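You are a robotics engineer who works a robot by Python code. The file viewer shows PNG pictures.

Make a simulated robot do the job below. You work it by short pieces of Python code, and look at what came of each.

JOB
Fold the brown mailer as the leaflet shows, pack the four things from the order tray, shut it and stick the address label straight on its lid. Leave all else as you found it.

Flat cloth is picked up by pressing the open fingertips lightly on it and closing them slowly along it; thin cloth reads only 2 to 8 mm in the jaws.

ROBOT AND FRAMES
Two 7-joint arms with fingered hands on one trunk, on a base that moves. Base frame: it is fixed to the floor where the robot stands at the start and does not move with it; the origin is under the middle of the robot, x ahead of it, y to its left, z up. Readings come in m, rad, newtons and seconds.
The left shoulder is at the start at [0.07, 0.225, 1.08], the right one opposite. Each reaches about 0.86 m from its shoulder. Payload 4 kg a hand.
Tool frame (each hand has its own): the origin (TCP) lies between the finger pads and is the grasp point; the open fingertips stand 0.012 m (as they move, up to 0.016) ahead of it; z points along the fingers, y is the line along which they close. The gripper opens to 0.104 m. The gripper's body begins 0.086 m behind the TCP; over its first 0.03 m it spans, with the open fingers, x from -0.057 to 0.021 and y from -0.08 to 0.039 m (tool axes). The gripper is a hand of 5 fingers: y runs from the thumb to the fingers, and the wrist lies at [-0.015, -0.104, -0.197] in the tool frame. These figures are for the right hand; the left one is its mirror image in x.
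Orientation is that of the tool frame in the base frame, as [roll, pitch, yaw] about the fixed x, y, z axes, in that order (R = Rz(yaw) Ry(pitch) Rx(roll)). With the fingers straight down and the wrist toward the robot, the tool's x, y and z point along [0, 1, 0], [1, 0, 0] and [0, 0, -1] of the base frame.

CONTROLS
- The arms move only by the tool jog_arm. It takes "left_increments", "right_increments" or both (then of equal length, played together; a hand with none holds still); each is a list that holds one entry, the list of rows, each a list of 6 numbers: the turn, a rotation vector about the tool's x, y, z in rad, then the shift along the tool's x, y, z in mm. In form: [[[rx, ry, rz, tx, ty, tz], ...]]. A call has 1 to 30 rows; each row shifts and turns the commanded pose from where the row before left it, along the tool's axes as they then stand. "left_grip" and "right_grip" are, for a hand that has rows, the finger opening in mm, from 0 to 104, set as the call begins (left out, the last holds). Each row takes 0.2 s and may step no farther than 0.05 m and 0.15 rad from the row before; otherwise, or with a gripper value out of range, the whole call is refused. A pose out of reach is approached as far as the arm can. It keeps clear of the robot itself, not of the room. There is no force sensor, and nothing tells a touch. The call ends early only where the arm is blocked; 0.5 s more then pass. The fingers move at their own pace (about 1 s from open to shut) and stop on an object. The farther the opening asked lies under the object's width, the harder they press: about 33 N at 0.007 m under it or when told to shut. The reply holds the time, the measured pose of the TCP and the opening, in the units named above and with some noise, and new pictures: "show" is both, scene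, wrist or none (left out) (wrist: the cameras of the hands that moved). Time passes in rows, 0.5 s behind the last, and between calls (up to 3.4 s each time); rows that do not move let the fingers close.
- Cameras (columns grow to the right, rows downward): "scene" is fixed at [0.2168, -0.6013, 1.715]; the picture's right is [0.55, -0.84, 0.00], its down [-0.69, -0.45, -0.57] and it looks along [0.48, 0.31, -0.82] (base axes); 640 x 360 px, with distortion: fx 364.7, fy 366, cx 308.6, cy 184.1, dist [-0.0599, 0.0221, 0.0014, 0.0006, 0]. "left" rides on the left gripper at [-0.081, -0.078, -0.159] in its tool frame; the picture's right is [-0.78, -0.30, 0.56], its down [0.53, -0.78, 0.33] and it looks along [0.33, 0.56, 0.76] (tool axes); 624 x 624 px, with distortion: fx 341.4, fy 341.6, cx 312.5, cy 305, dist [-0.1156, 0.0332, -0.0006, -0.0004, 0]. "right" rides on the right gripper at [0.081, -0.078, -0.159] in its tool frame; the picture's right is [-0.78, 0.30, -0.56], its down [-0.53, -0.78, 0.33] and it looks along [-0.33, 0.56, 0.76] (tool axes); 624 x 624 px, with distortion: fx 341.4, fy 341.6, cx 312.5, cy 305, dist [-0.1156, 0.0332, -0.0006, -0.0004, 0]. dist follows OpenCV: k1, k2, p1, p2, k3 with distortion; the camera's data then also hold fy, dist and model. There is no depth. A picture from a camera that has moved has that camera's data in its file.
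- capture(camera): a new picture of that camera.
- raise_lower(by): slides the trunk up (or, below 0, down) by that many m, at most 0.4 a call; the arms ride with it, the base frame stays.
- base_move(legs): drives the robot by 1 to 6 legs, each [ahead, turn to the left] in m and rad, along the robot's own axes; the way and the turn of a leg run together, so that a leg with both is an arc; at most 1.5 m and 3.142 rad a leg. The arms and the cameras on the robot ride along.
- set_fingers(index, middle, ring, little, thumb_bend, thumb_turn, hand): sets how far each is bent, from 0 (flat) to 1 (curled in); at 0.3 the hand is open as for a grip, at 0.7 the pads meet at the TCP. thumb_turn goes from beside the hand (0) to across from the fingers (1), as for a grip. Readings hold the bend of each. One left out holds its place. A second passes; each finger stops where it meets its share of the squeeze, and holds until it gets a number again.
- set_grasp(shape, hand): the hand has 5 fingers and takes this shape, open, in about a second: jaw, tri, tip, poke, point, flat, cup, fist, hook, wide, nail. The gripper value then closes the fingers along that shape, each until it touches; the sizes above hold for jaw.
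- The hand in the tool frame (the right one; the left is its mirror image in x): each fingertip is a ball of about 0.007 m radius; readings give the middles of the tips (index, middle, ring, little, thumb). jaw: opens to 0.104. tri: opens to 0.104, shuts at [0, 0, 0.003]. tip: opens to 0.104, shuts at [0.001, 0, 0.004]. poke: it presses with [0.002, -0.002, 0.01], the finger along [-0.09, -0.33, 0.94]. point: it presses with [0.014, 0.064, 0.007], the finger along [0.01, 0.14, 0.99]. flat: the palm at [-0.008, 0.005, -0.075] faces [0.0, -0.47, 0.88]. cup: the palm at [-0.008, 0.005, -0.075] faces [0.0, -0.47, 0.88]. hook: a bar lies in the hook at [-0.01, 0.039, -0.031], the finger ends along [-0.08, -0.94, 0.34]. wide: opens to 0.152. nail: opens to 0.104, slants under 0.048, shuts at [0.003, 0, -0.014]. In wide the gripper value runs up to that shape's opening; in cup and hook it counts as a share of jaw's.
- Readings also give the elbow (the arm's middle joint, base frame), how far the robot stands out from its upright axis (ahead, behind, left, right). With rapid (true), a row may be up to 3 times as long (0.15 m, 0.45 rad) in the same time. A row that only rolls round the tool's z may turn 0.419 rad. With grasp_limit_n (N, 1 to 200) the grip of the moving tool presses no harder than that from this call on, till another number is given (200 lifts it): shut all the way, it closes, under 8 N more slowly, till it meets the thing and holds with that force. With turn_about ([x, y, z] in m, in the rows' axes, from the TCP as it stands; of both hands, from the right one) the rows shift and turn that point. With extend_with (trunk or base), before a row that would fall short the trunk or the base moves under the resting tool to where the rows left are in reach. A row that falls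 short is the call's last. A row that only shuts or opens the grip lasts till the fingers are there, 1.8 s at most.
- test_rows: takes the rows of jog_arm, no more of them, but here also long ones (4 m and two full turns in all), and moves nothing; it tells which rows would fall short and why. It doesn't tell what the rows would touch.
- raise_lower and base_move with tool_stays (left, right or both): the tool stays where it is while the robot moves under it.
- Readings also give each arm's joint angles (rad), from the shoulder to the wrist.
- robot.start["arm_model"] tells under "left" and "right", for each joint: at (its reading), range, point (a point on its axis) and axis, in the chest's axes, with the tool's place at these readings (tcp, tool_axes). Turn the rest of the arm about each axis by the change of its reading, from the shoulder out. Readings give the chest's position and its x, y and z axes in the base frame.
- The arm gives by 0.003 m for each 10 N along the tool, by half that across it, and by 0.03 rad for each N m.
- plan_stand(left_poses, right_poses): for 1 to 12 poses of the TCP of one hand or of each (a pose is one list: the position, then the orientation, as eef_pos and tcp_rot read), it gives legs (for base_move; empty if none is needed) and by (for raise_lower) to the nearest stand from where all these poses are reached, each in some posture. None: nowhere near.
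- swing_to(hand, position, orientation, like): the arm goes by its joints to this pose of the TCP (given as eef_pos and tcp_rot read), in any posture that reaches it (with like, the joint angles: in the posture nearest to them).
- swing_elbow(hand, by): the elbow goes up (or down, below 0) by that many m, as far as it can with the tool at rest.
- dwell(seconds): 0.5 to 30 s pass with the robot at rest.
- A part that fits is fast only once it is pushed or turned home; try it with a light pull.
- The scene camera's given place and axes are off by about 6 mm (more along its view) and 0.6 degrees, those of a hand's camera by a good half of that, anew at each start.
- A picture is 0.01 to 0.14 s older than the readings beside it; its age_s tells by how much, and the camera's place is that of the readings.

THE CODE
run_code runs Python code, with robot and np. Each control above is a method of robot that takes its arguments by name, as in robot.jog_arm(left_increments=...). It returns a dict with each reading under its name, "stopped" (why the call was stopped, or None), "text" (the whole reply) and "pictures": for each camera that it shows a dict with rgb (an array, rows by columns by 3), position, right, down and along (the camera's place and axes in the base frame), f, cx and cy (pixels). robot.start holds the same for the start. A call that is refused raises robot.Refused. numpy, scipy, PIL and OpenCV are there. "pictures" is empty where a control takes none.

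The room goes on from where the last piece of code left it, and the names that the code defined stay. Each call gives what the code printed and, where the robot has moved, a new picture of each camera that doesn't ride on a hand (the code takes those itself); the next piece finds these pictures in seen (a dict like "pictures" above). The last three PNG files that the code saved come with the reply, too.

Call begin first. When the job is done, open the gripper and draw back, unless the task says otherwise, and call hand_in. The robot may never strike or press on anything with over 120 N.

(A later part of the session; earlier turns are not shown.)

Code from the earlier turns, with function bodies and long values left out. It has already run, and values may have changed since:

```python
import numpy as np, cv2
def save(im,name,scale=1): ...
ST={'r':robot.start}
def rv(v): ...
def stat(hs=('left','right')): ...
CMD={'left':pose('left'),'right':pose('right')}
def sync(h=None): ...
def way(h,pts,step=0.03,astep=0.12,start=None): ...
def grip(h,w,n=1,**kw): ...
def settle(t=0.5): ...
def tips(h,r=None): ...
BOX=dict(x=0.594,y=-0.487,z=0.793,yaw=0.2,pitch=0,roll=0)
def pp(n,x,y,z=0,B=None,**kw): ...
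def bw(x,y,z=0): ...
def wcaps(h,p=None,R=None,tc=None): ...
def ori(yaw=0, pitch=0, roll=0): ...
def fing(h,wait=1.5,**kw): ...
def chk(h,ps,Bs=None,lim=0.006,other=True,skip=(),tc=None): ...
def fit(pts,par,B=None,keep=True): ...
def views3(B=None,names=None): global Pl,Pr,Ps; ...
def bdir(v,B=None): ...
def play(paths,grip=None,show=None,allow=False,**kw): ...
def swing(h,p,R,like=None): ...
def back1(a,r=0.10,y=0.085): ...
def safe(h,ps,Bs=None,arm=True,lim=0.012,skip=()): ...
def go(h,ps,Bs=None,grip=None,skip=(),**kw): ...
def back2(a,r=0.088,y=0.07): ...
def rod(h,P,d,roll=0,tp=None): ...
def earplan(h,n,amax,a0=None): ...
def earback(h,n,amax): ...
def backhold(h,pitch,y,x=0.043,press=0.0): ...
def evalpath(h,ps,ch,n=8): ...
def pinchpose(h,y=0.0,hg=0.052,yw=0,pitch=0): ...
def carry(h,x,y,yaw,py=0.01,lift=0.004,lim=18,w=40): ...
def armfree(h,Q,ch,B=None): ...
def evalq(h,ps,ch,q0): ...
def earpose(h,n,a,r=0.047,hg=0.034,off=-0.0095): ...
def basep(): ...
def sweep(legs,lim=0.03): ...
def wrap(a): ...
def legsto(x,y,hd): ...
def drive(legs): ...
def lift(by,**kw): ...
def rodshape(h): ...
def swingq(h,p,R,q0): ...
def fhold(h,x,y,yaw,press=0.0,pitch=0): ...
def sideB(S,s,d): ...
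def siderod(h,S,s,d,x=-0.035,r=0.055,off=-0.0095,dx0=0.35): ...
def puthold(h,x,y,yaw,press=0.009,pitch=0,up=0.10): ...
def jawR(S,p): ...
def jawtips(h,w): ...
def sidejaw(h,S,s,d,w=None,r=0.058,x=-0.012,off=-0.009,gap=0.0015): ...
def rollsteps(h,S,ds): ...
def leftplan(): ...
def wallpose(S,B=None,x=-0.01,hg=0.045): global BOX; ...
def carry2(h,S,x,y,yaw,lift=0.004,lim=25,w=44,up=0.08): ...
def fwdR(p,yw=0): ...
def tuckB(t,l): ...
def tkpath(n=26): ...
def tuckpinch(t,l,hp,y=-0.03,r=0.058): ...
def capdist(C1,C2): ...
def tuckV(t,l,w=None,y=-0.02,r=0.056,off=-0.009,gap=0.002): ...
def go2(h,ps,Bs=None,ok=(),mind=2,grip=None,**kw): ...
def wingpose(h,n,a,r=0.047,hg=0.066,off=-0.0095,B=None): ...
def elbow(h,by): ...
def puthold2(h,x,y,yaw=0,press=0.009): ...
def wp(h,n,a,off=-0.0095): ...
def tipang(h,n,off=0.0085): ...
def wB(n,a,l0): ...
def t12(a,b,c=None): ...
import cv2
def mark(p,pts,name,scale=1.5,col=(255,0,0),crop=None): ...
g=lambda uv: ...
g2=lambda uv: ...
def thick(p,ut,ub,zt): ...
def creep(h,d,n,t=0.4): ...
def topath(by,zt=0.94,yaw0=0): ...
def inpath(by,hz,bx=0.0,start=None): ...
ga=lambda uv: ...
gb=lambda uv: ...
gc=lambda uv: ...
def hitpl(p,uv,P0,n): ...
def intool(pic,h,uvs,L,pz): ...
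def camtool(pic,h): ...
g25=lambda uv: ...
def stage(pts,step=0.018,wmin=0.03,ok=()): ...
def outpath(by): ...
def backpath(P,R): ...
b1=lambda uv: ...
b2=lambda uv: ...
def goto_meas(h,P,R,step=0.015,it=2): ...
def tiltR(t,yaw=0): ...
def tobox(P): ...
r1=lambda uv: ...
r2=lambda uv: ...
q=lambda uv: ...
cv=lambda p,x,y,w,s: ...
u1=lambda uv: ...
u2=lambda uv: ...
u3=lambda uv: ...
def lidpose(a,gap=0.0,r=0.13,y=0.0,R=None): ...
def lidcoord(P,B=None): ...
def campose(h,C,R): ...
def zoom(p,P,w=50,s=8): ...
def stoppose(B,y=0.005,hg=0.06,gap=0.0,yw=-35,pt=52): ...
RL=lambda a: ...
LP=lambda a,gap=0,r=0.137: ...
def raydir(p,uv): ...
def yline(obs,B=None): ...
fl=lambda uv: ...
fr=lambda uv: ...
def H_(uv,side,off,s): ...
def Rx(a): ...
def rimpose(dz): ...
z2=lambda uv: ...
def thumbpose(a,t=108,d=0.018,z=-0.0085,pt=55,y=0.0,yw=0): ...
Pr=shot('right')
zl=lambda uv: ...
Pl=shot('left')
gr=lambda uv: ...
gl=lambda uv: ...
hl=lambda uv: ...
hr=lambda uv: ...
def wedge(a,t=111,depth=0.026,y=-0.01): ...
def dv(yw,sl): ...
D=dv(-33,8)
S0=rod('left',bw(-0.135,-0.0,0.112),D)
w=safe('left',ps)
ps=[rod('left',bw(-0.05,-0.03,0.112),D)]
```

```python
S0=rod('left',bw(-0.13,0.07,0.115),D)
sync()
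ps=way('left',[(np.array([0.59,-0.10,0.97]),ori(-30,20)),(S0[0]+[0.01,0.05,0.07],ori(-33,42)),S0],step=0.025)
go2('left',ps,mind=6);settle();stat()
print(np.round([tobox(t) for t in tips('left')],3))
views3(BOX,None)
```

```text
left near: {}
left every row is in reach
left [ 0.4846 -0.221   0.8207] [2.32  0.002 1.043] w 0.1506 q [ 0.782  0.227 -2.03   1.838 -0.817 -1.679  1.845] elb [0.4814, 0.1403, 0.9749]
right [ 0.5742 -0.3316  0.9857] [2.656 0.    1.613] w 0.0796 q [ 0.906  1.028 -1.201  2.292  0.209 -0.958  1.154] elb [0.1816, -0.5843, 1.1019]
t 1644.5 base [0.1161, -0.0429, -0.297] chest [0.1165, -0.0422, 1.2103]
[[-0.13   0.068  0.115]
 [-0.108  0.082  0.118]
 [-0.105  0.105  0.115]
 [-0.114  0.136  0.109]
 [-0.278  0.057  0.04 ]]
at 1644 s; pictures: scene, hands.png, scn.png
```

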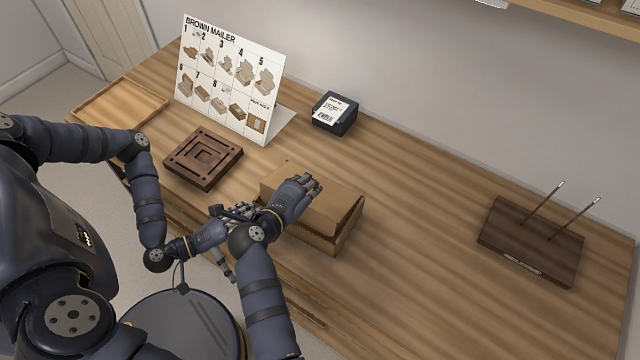

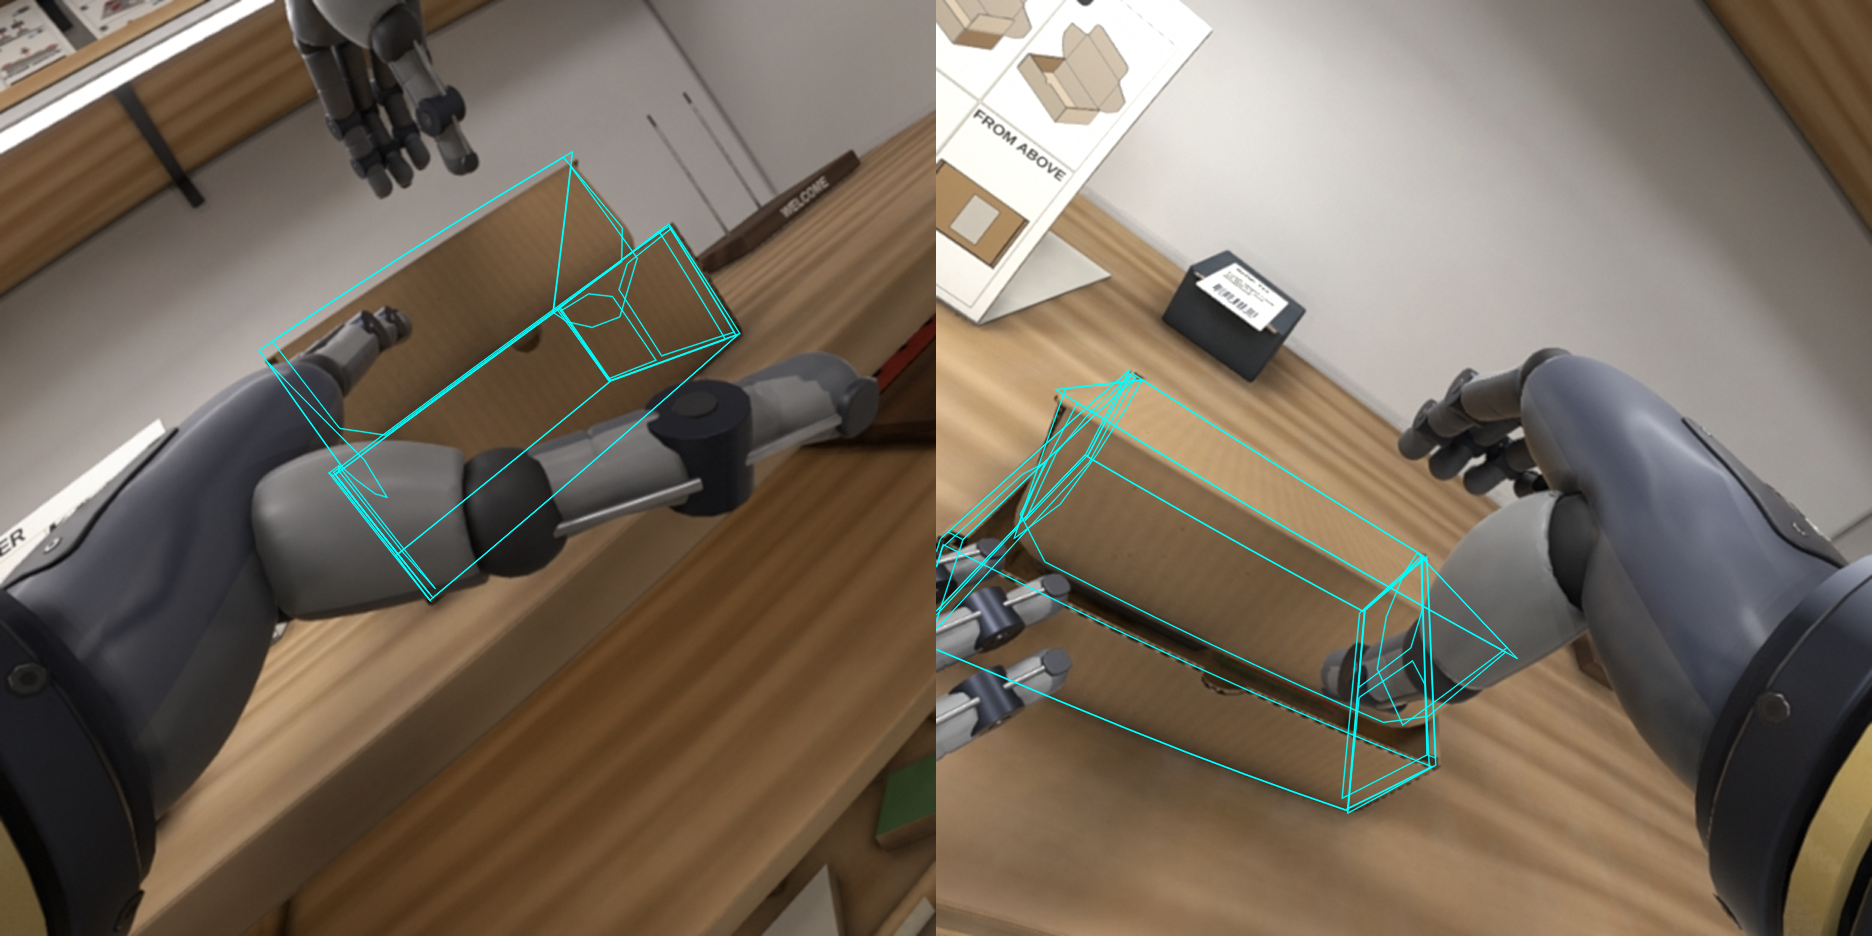

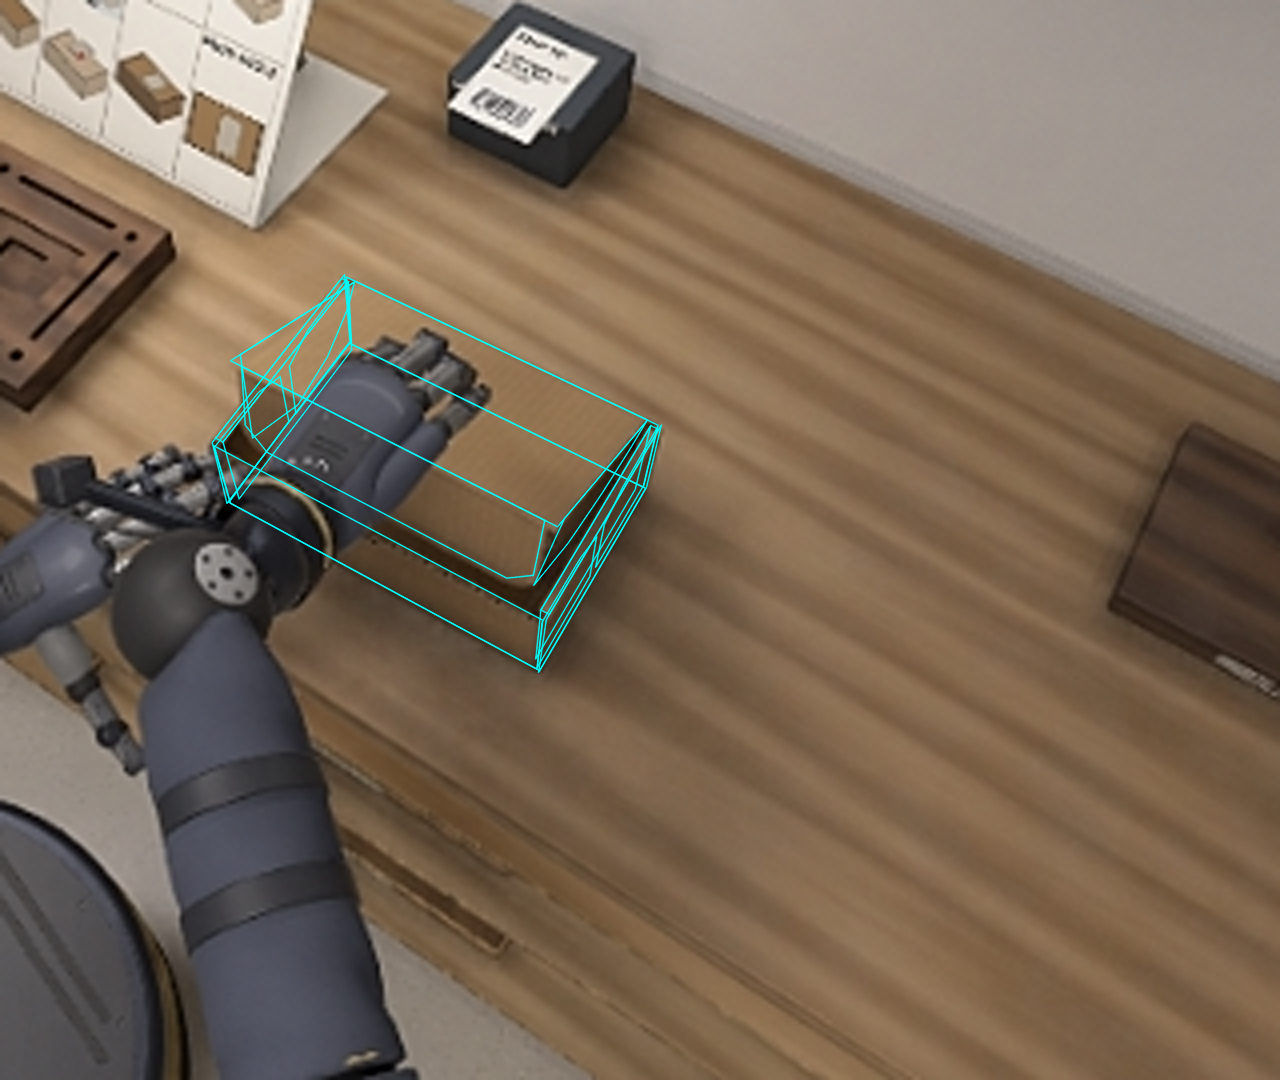

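```python
fit([('h',(268,360),'lid',(0.326,0.1175)),('h',(577,162),'lid',(0.326,-0.1175)),('h',(1057,399),'lid',(0.326,0.1175))],['lid'],BOX,True)
print(BOX['lid'])
a0=BOX['lid']
sync()
ps=way('right',[wedge(a0,depth=0.026)],step=0.012)
go2('right',ps,grip=72);settle()
print(np.round([tobox(t) for t in tips('right')],3))
grip('right',20,grasp_limit_n=4);settle(1.0)
print(ST['r']['right_gripper_width'],np.round([tobox(t) for t in tips('right')],3))
views3(BOX,None)
```

```text
{'lid': 64.1} res [4.8 5.  5.8]
64.1
right near: {}
right every row is in reach
[[-0.012 -0.004  0.152]
 [-0.012 -0.022  0.151]
 [-0.013 -0.039  0.155]
 [-0.019 -0.053  0.168]
 [-0.09  -0.01   0.111]]
0.0207 [[-0.038 -0.005  0.138]
 [-0.035 -0.021  0.139]
 [-0.04  -0.039  0.141]
 [-0.047 -0.053  0.152]
 [-0.07  -0.011  0.121]]
at 1649 s; pictures: scene, hands.png, scn.png
```

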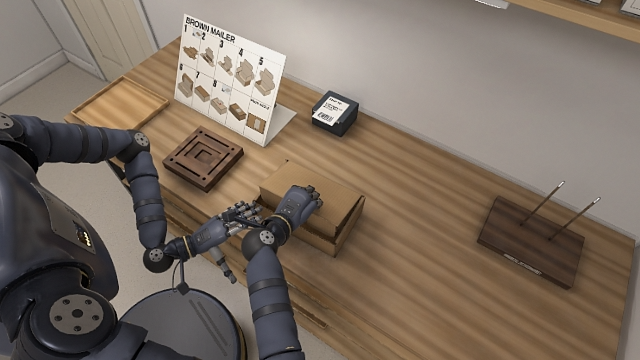

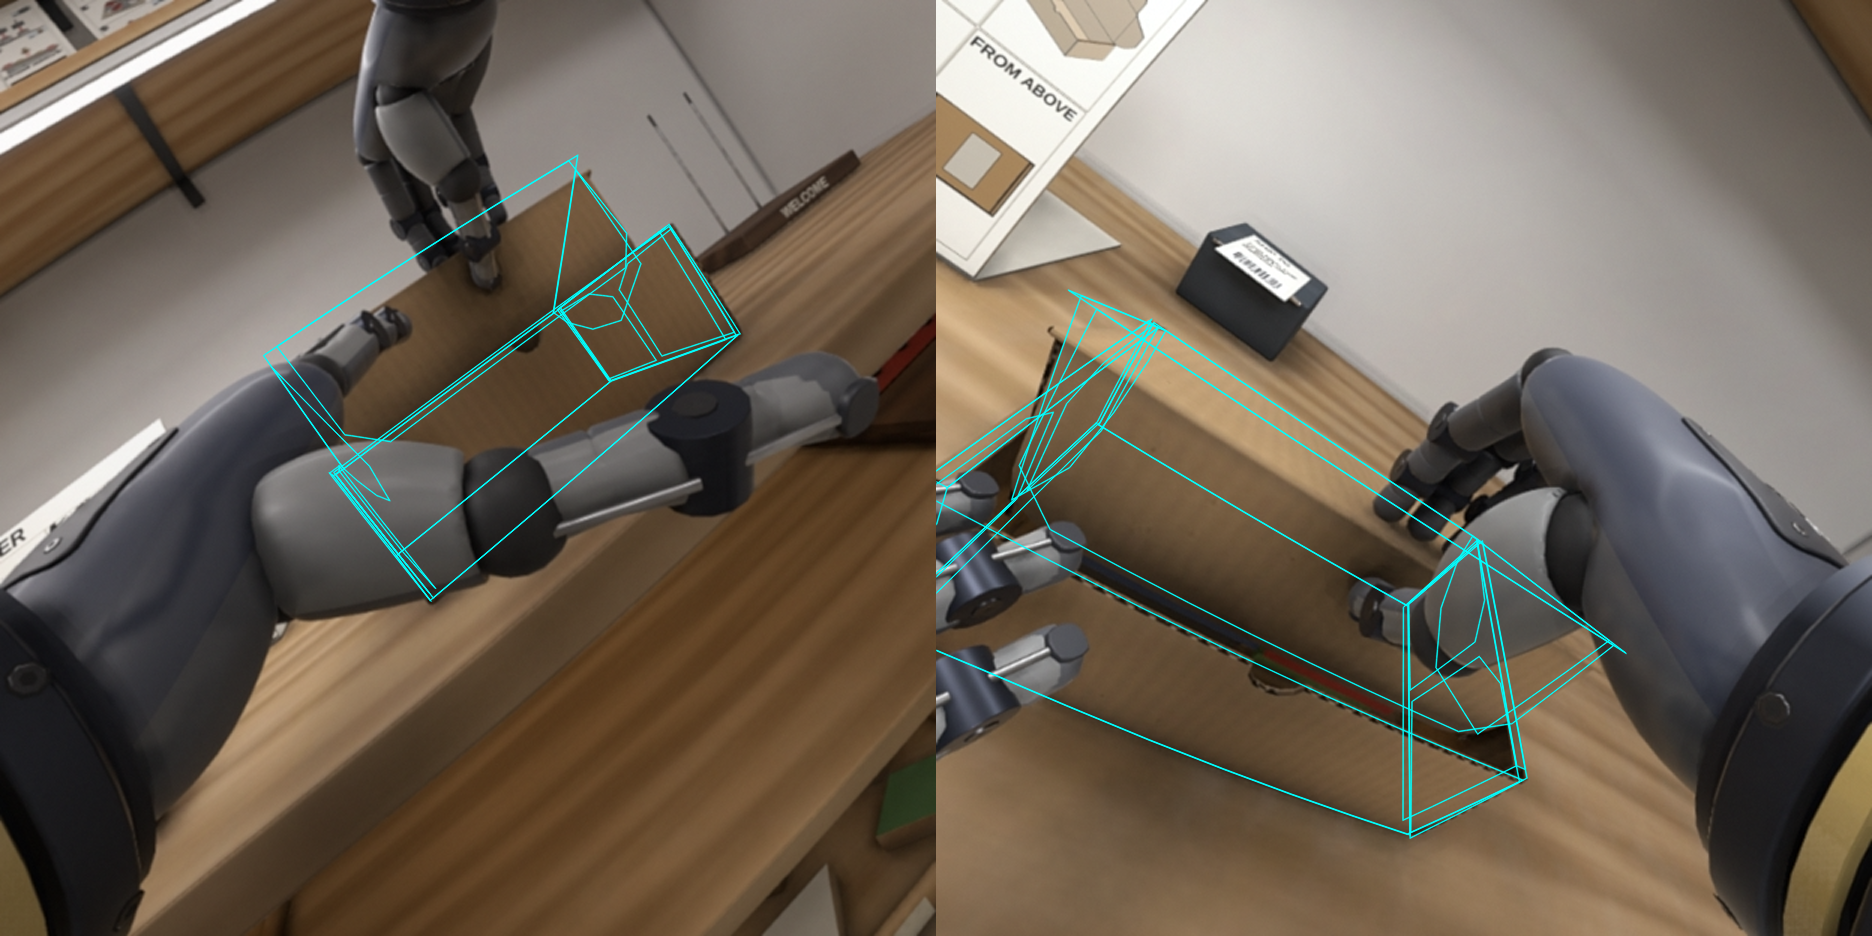

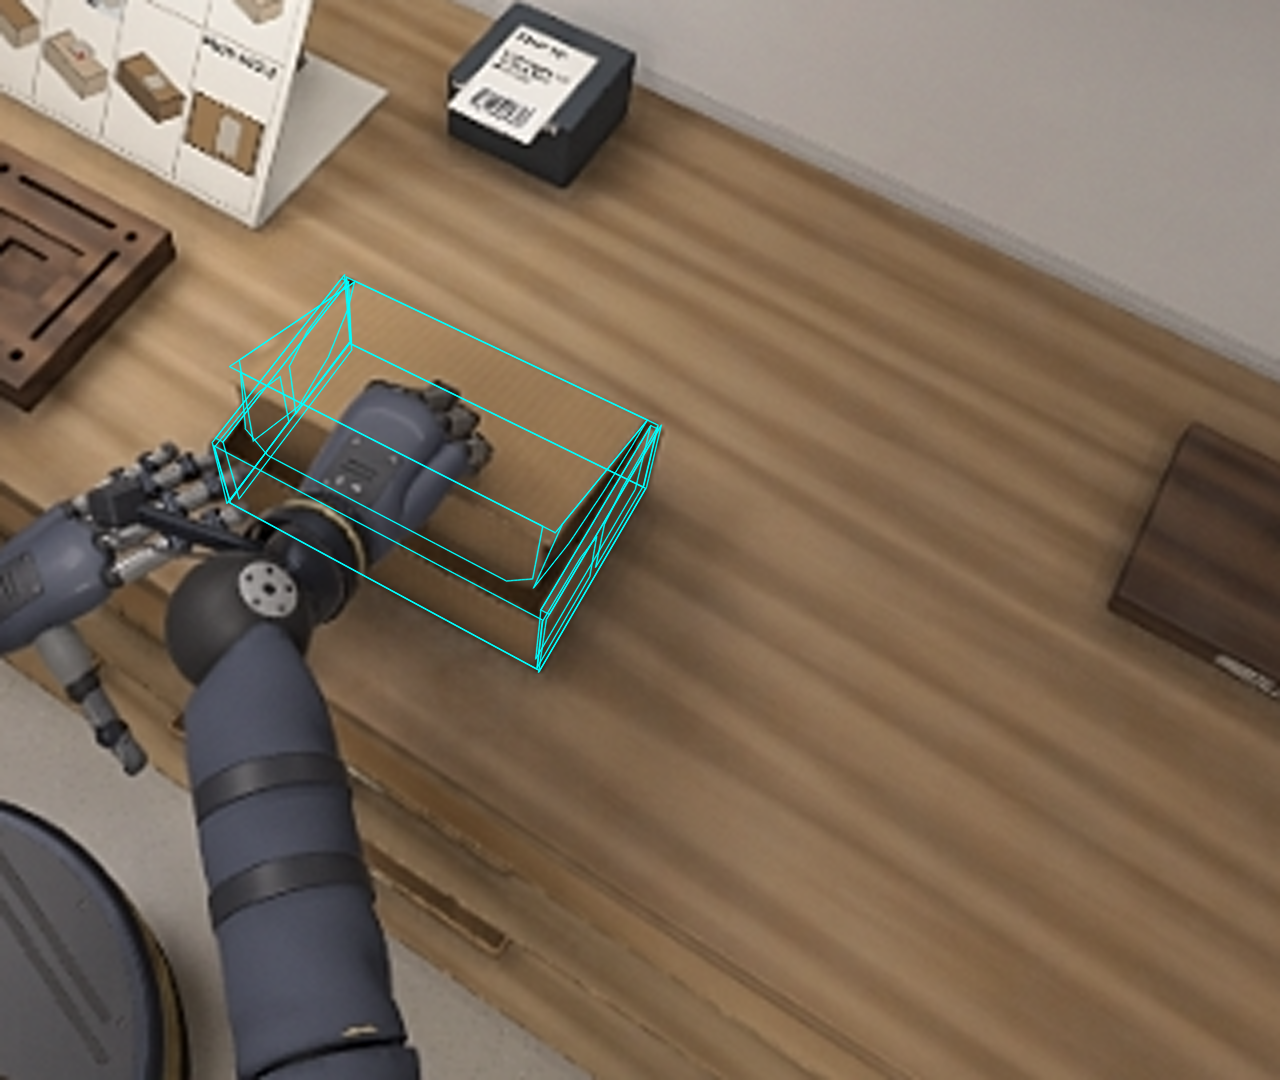

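```python
B=fit([('h',(591,172),'lid',(0.326,-0.1175)),('h',(1050,328),'lid',(0.326,0.1175))],['lid'],BOX,True)
print(BOX['lid'],tobox(pp('lid',0.326,0,0,BOX)))
print([lidcoord(t) for t in tips('right')])
def hingerot(pR,da):
    o=pp('lid',0.1645,0,0,BOX);ax=bdir([0,1,0]);Q=rv(ax*np.radians(-da));return o+Q@(pR[0]-o),Q@pR[1]
P0=CMD['right'];a0=BOX['lid']
print(hingerot(P0,-10)[0],P0[0])
ps=[hingerot(P0,-x) for x in (2,4,6,8,10,12)]
go2('right',ps,ok=('lid','tuck'));settle()
print(ST['r']['right_gripper_width'])
views3(dict(BOX,lid=a0-12),None)
```

```text
{'lid': 68.4} res [5.  4.6]
68.4 [-0.0674 -0.      0.1438]
[array([ 0.1324, -0.0046, -0.0061]), array([ 0.1297, -0.0213, -0.008 ]), array([ 0.1355, -0.0386, -0.0076]), array([ 0.1453, -0.053 , -0.0155]), array([ 0.1555, -0.0109,  0.0219])]
[ 0.6129 -0.3295  0.9501] [ 0.6019 -0.33    0.9277]
right near: {'lid': ('t2', -8, 3), 'tuck': ('t2', -8, 0)}
right every row is in reach
0.0186
at 1651 s; pictures: scene, hands.png, scn.png
```

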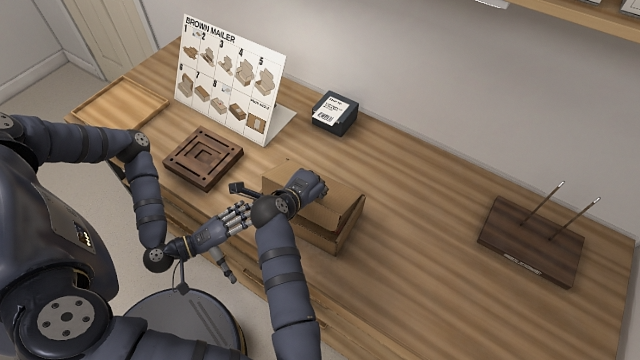

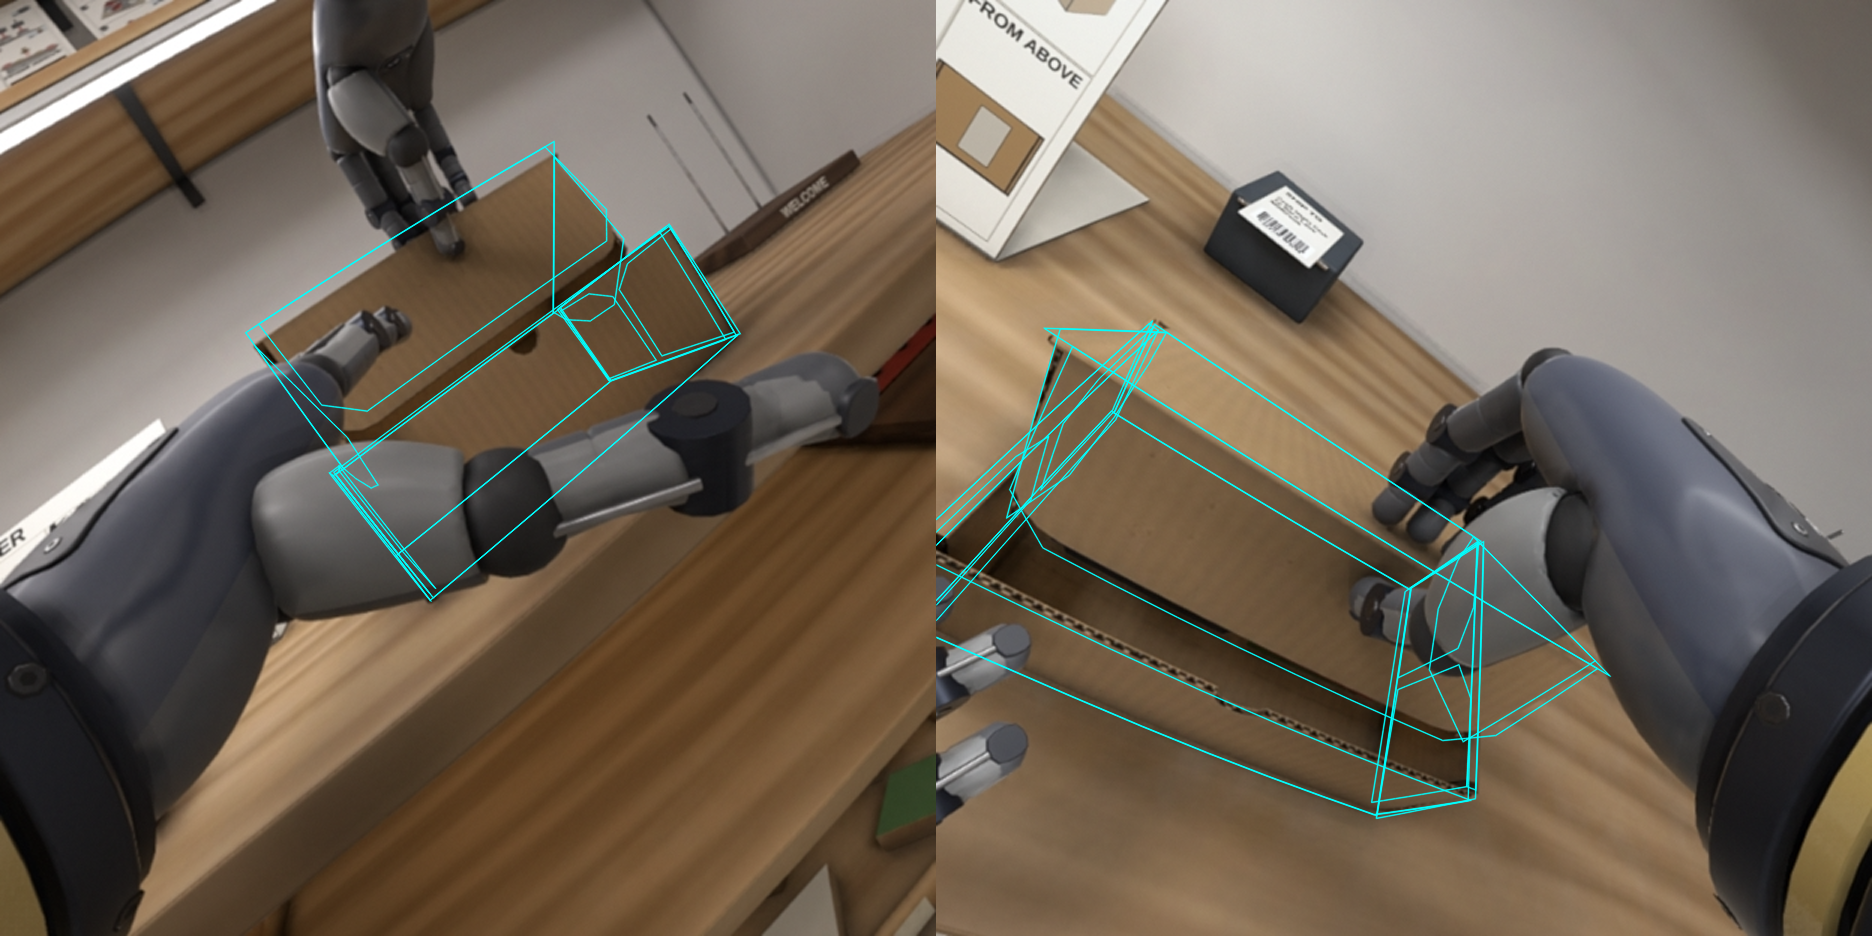

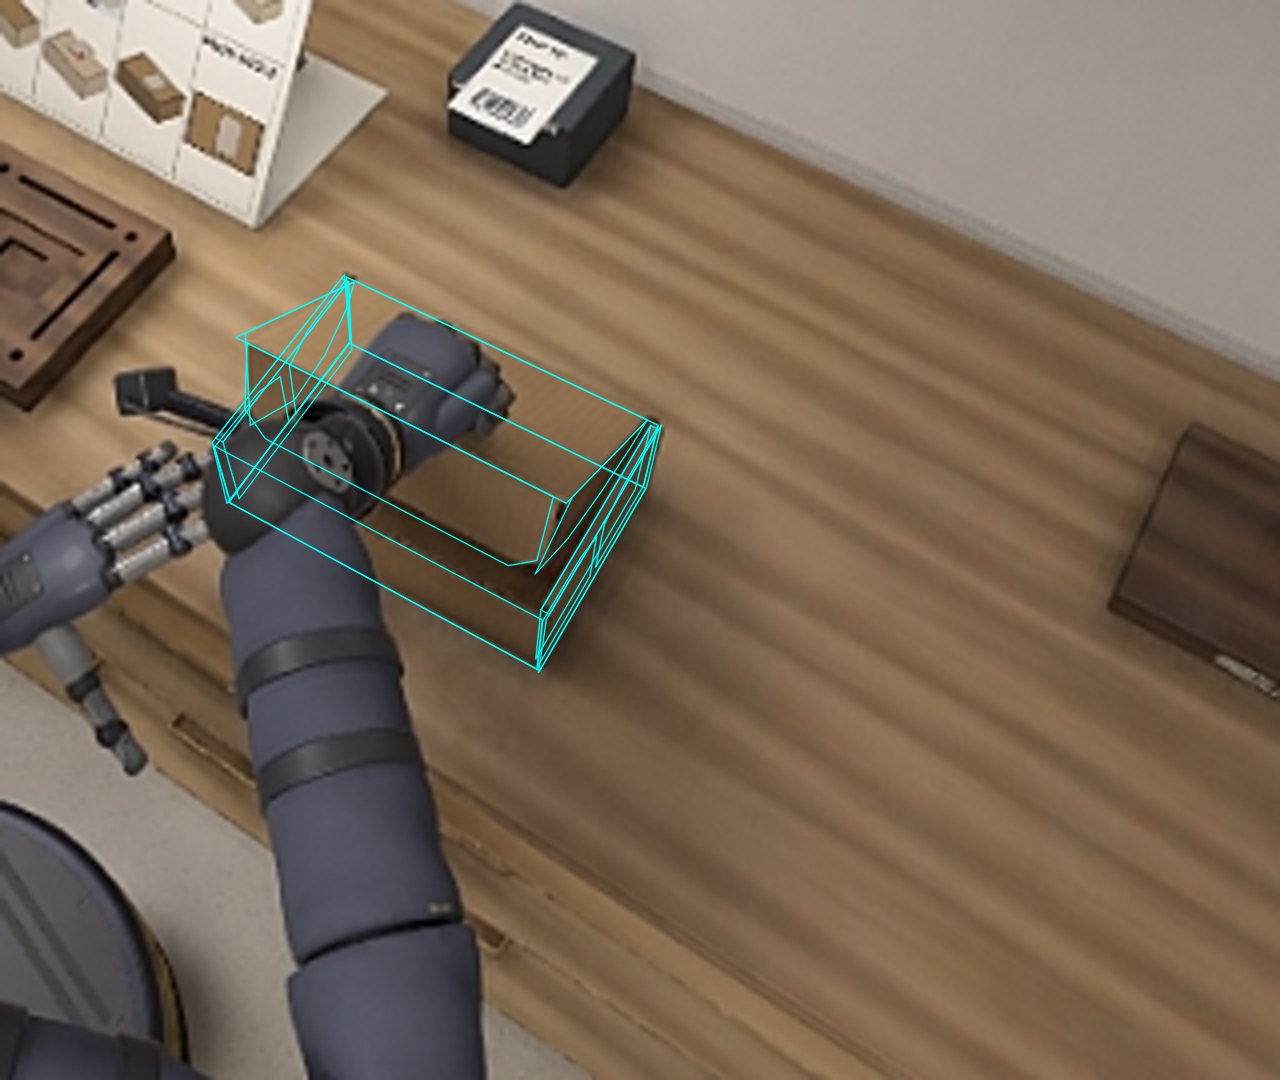

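```python
a=cv2.resize(Pl['rgb'][60:420,150:520],None,fx=3,fy=3,interpolation=cv2.INTER_CUBIC)
b=cv2.resize(Pr['rgb'][200:600,0:440],None,fx=2.7,fy=2.7,interpolation=cv2.INTER_CUBIC)
save(a,'a.png');save(b,'b.png')
```

```text
at 1651 s; pictures: a.png, b.png
```

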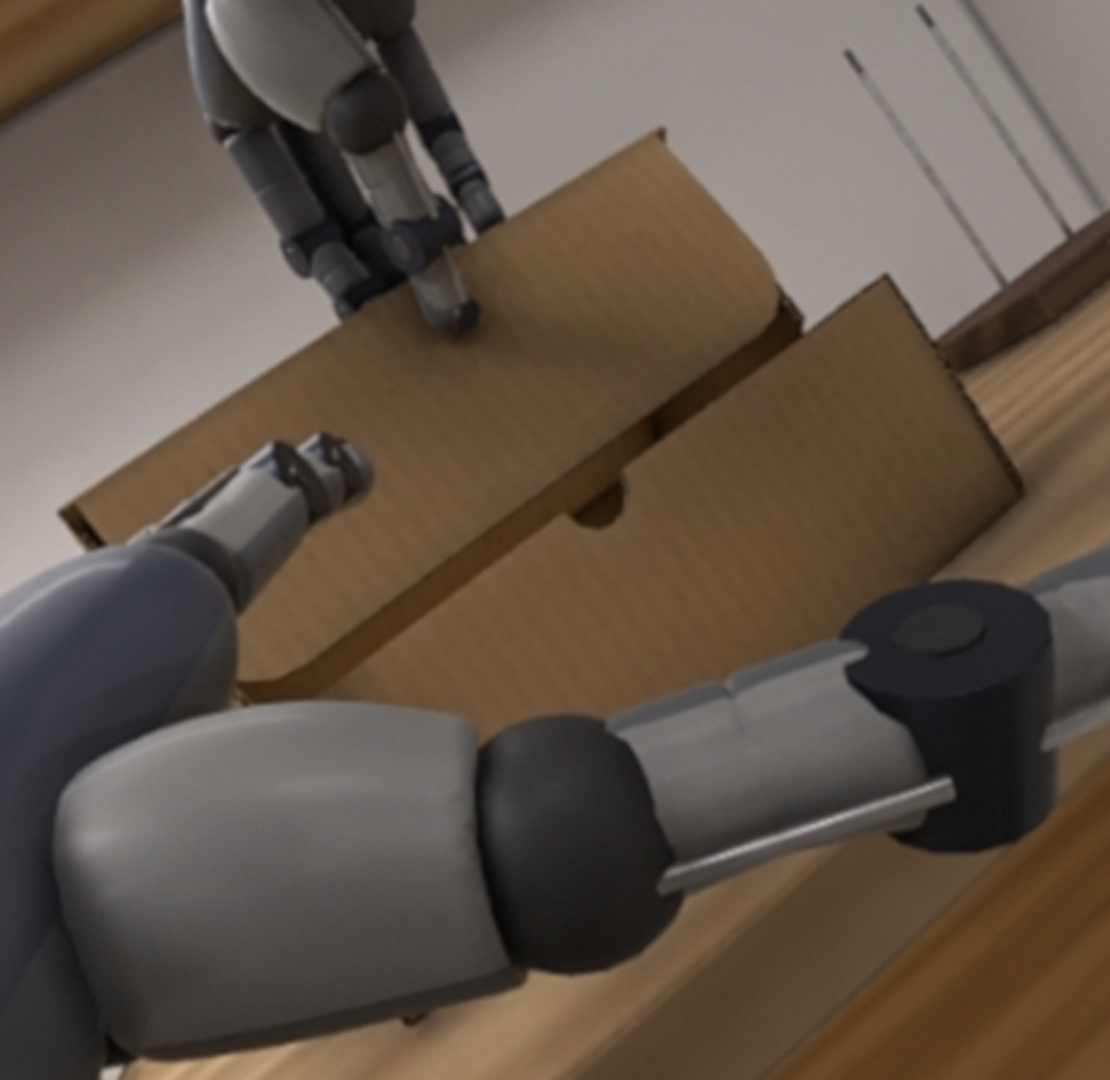

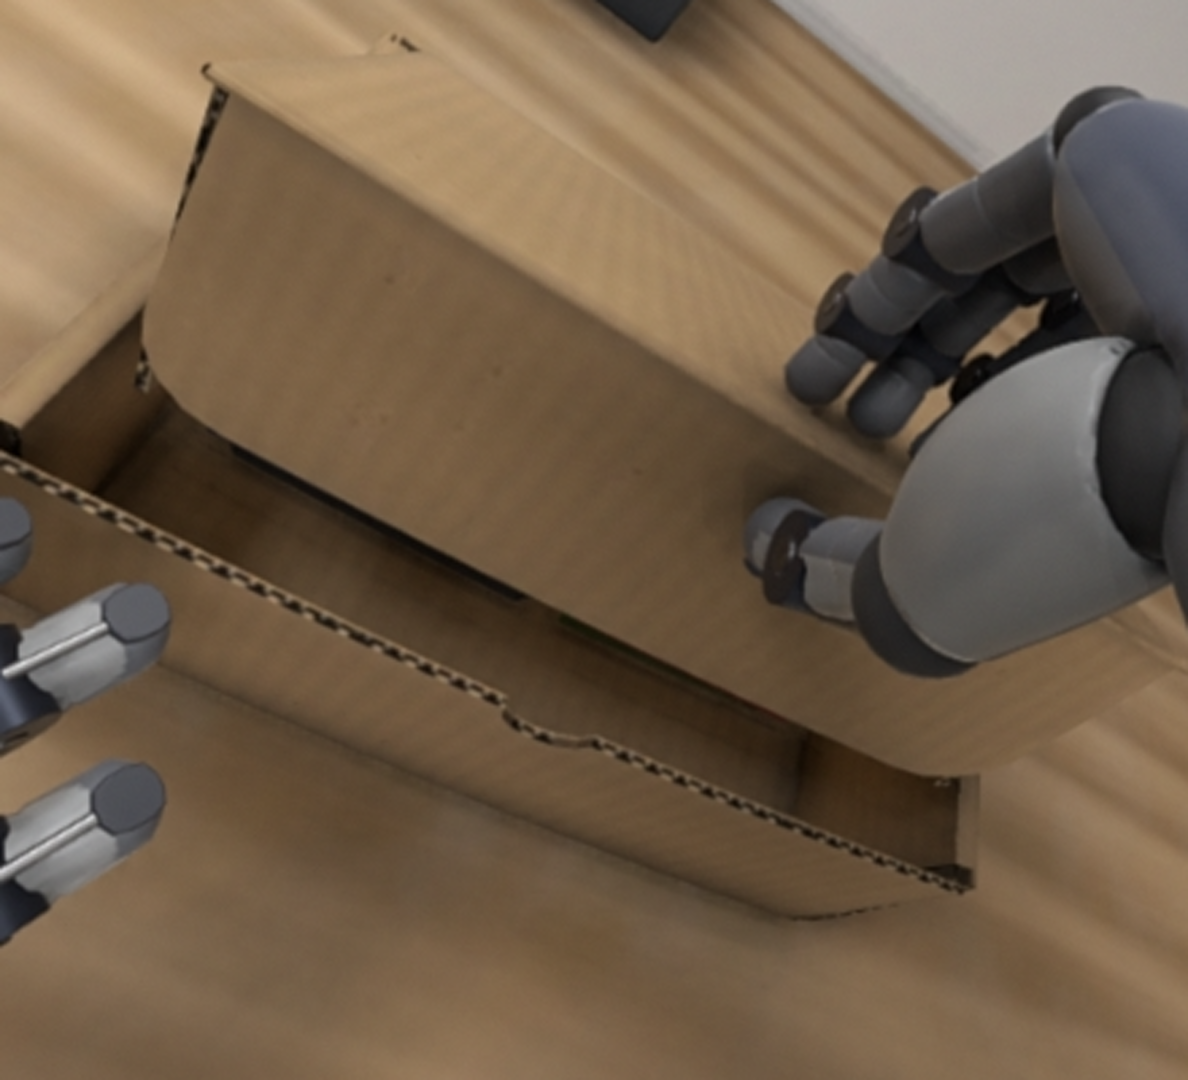

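```python
ps=[hingerot(P0,-x) for x in np.arange(14,28.1,2)]
go2('right',ps,ok=('lid','tuck'));settle()
print(ST['r']['right_gripper_width'])
views3(dict(BOX,lid=a0-26,tuck=120),None)
```

```text
right near: {'lid': ('t2', 9, 0), 'tuck': ('t2', 11, 0)}
right every row is in reach
0.0195
at 1654 s; pictures: scene, hands.png, scn.png
```

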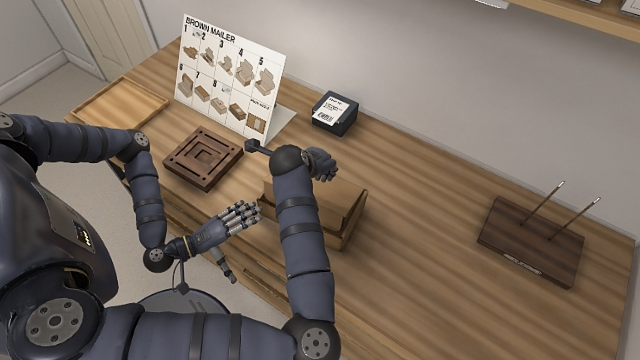

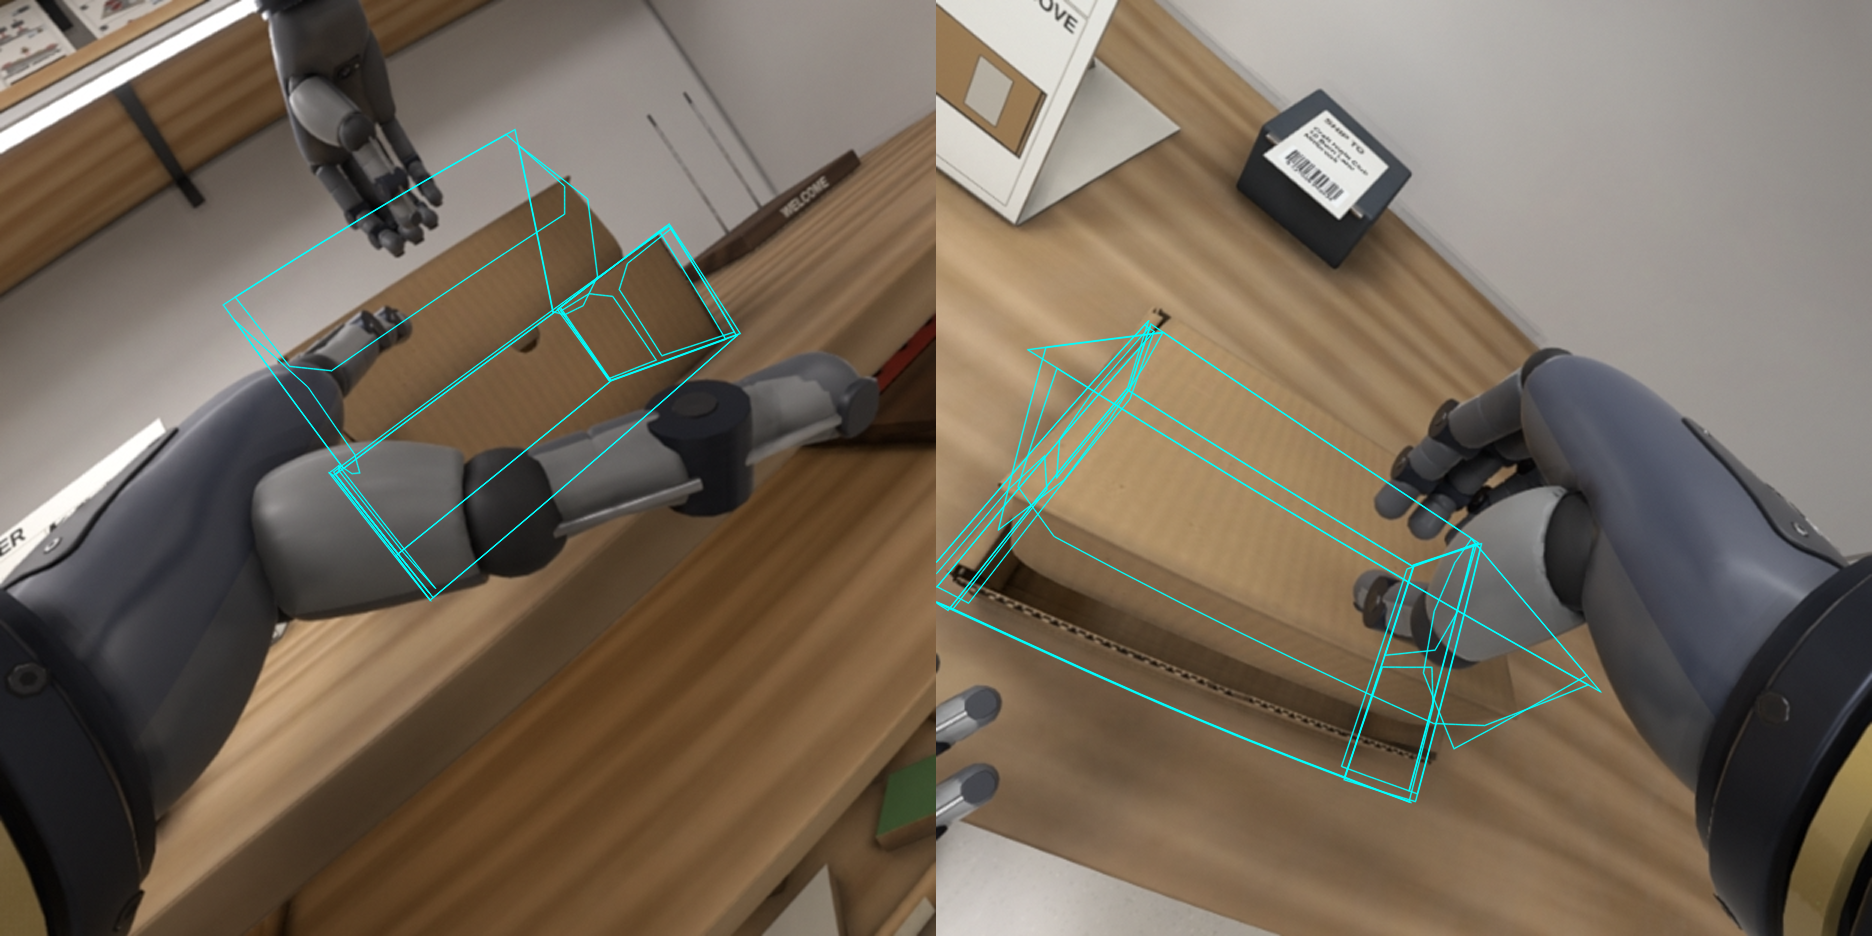

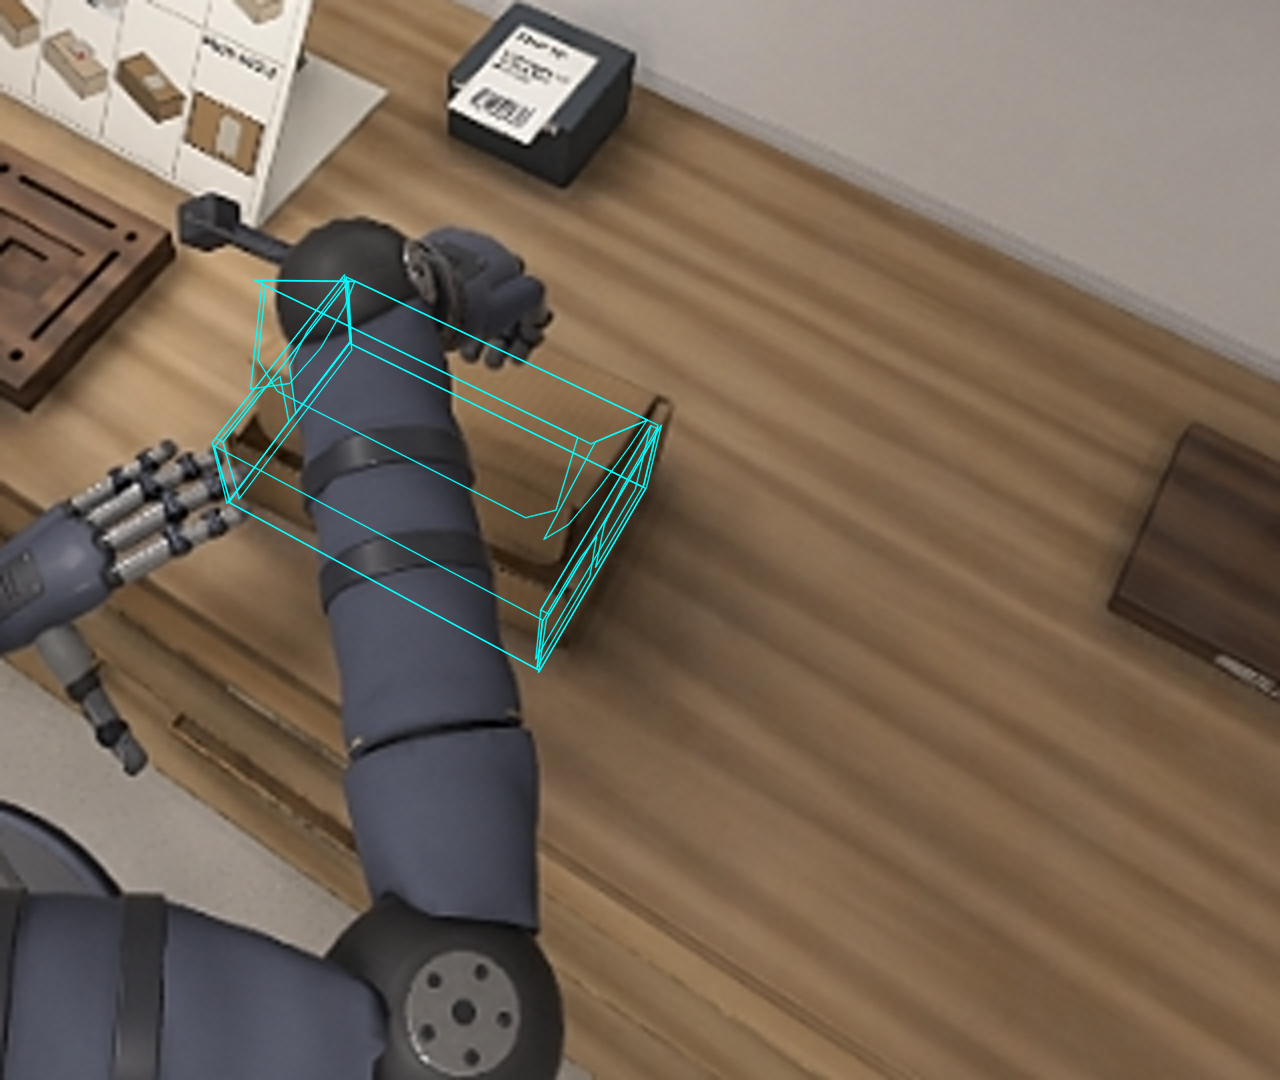

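```python
BOX['x']+=0.02;BOX['lid']=62;BOX['tuck']=115
fit([('h',(1433,758),'front',(-0.164,-0.1255)),('h',(950,574),'front',(-0.164,0.1255)),('h',(1001,485),'lid',(0.326,0.1175)),('h',(1515,697),'lid',(0.326,-0.1175)),('h',(660,234),'front',(-0.164,-0.1255)),('h',(570,177),'lid',(0.326,-0.1175)),('h',(1162,310),'back',(0.1645,0.1255))],['x','y','yaw','lid'],BOX,True)
grip('right',75,grasp_limit_n=8);settle()
sync()
ps=way('right',[wedge(BOX['lid'],depth=-0.04)],step=0.02)
go2('right',ps);settle()
views3(BOX,None)
```

```text
{'x': 0.672, 'y': -0.3197, 'yaw': 5.5, 'lid': 64.3} res [ 0.3  6.7  1.7 16.5  5.7  3.5  1. ]
right near: {}
right every row is in reach
at 1657 s; pictures: scene, hands.png, scn.png
```

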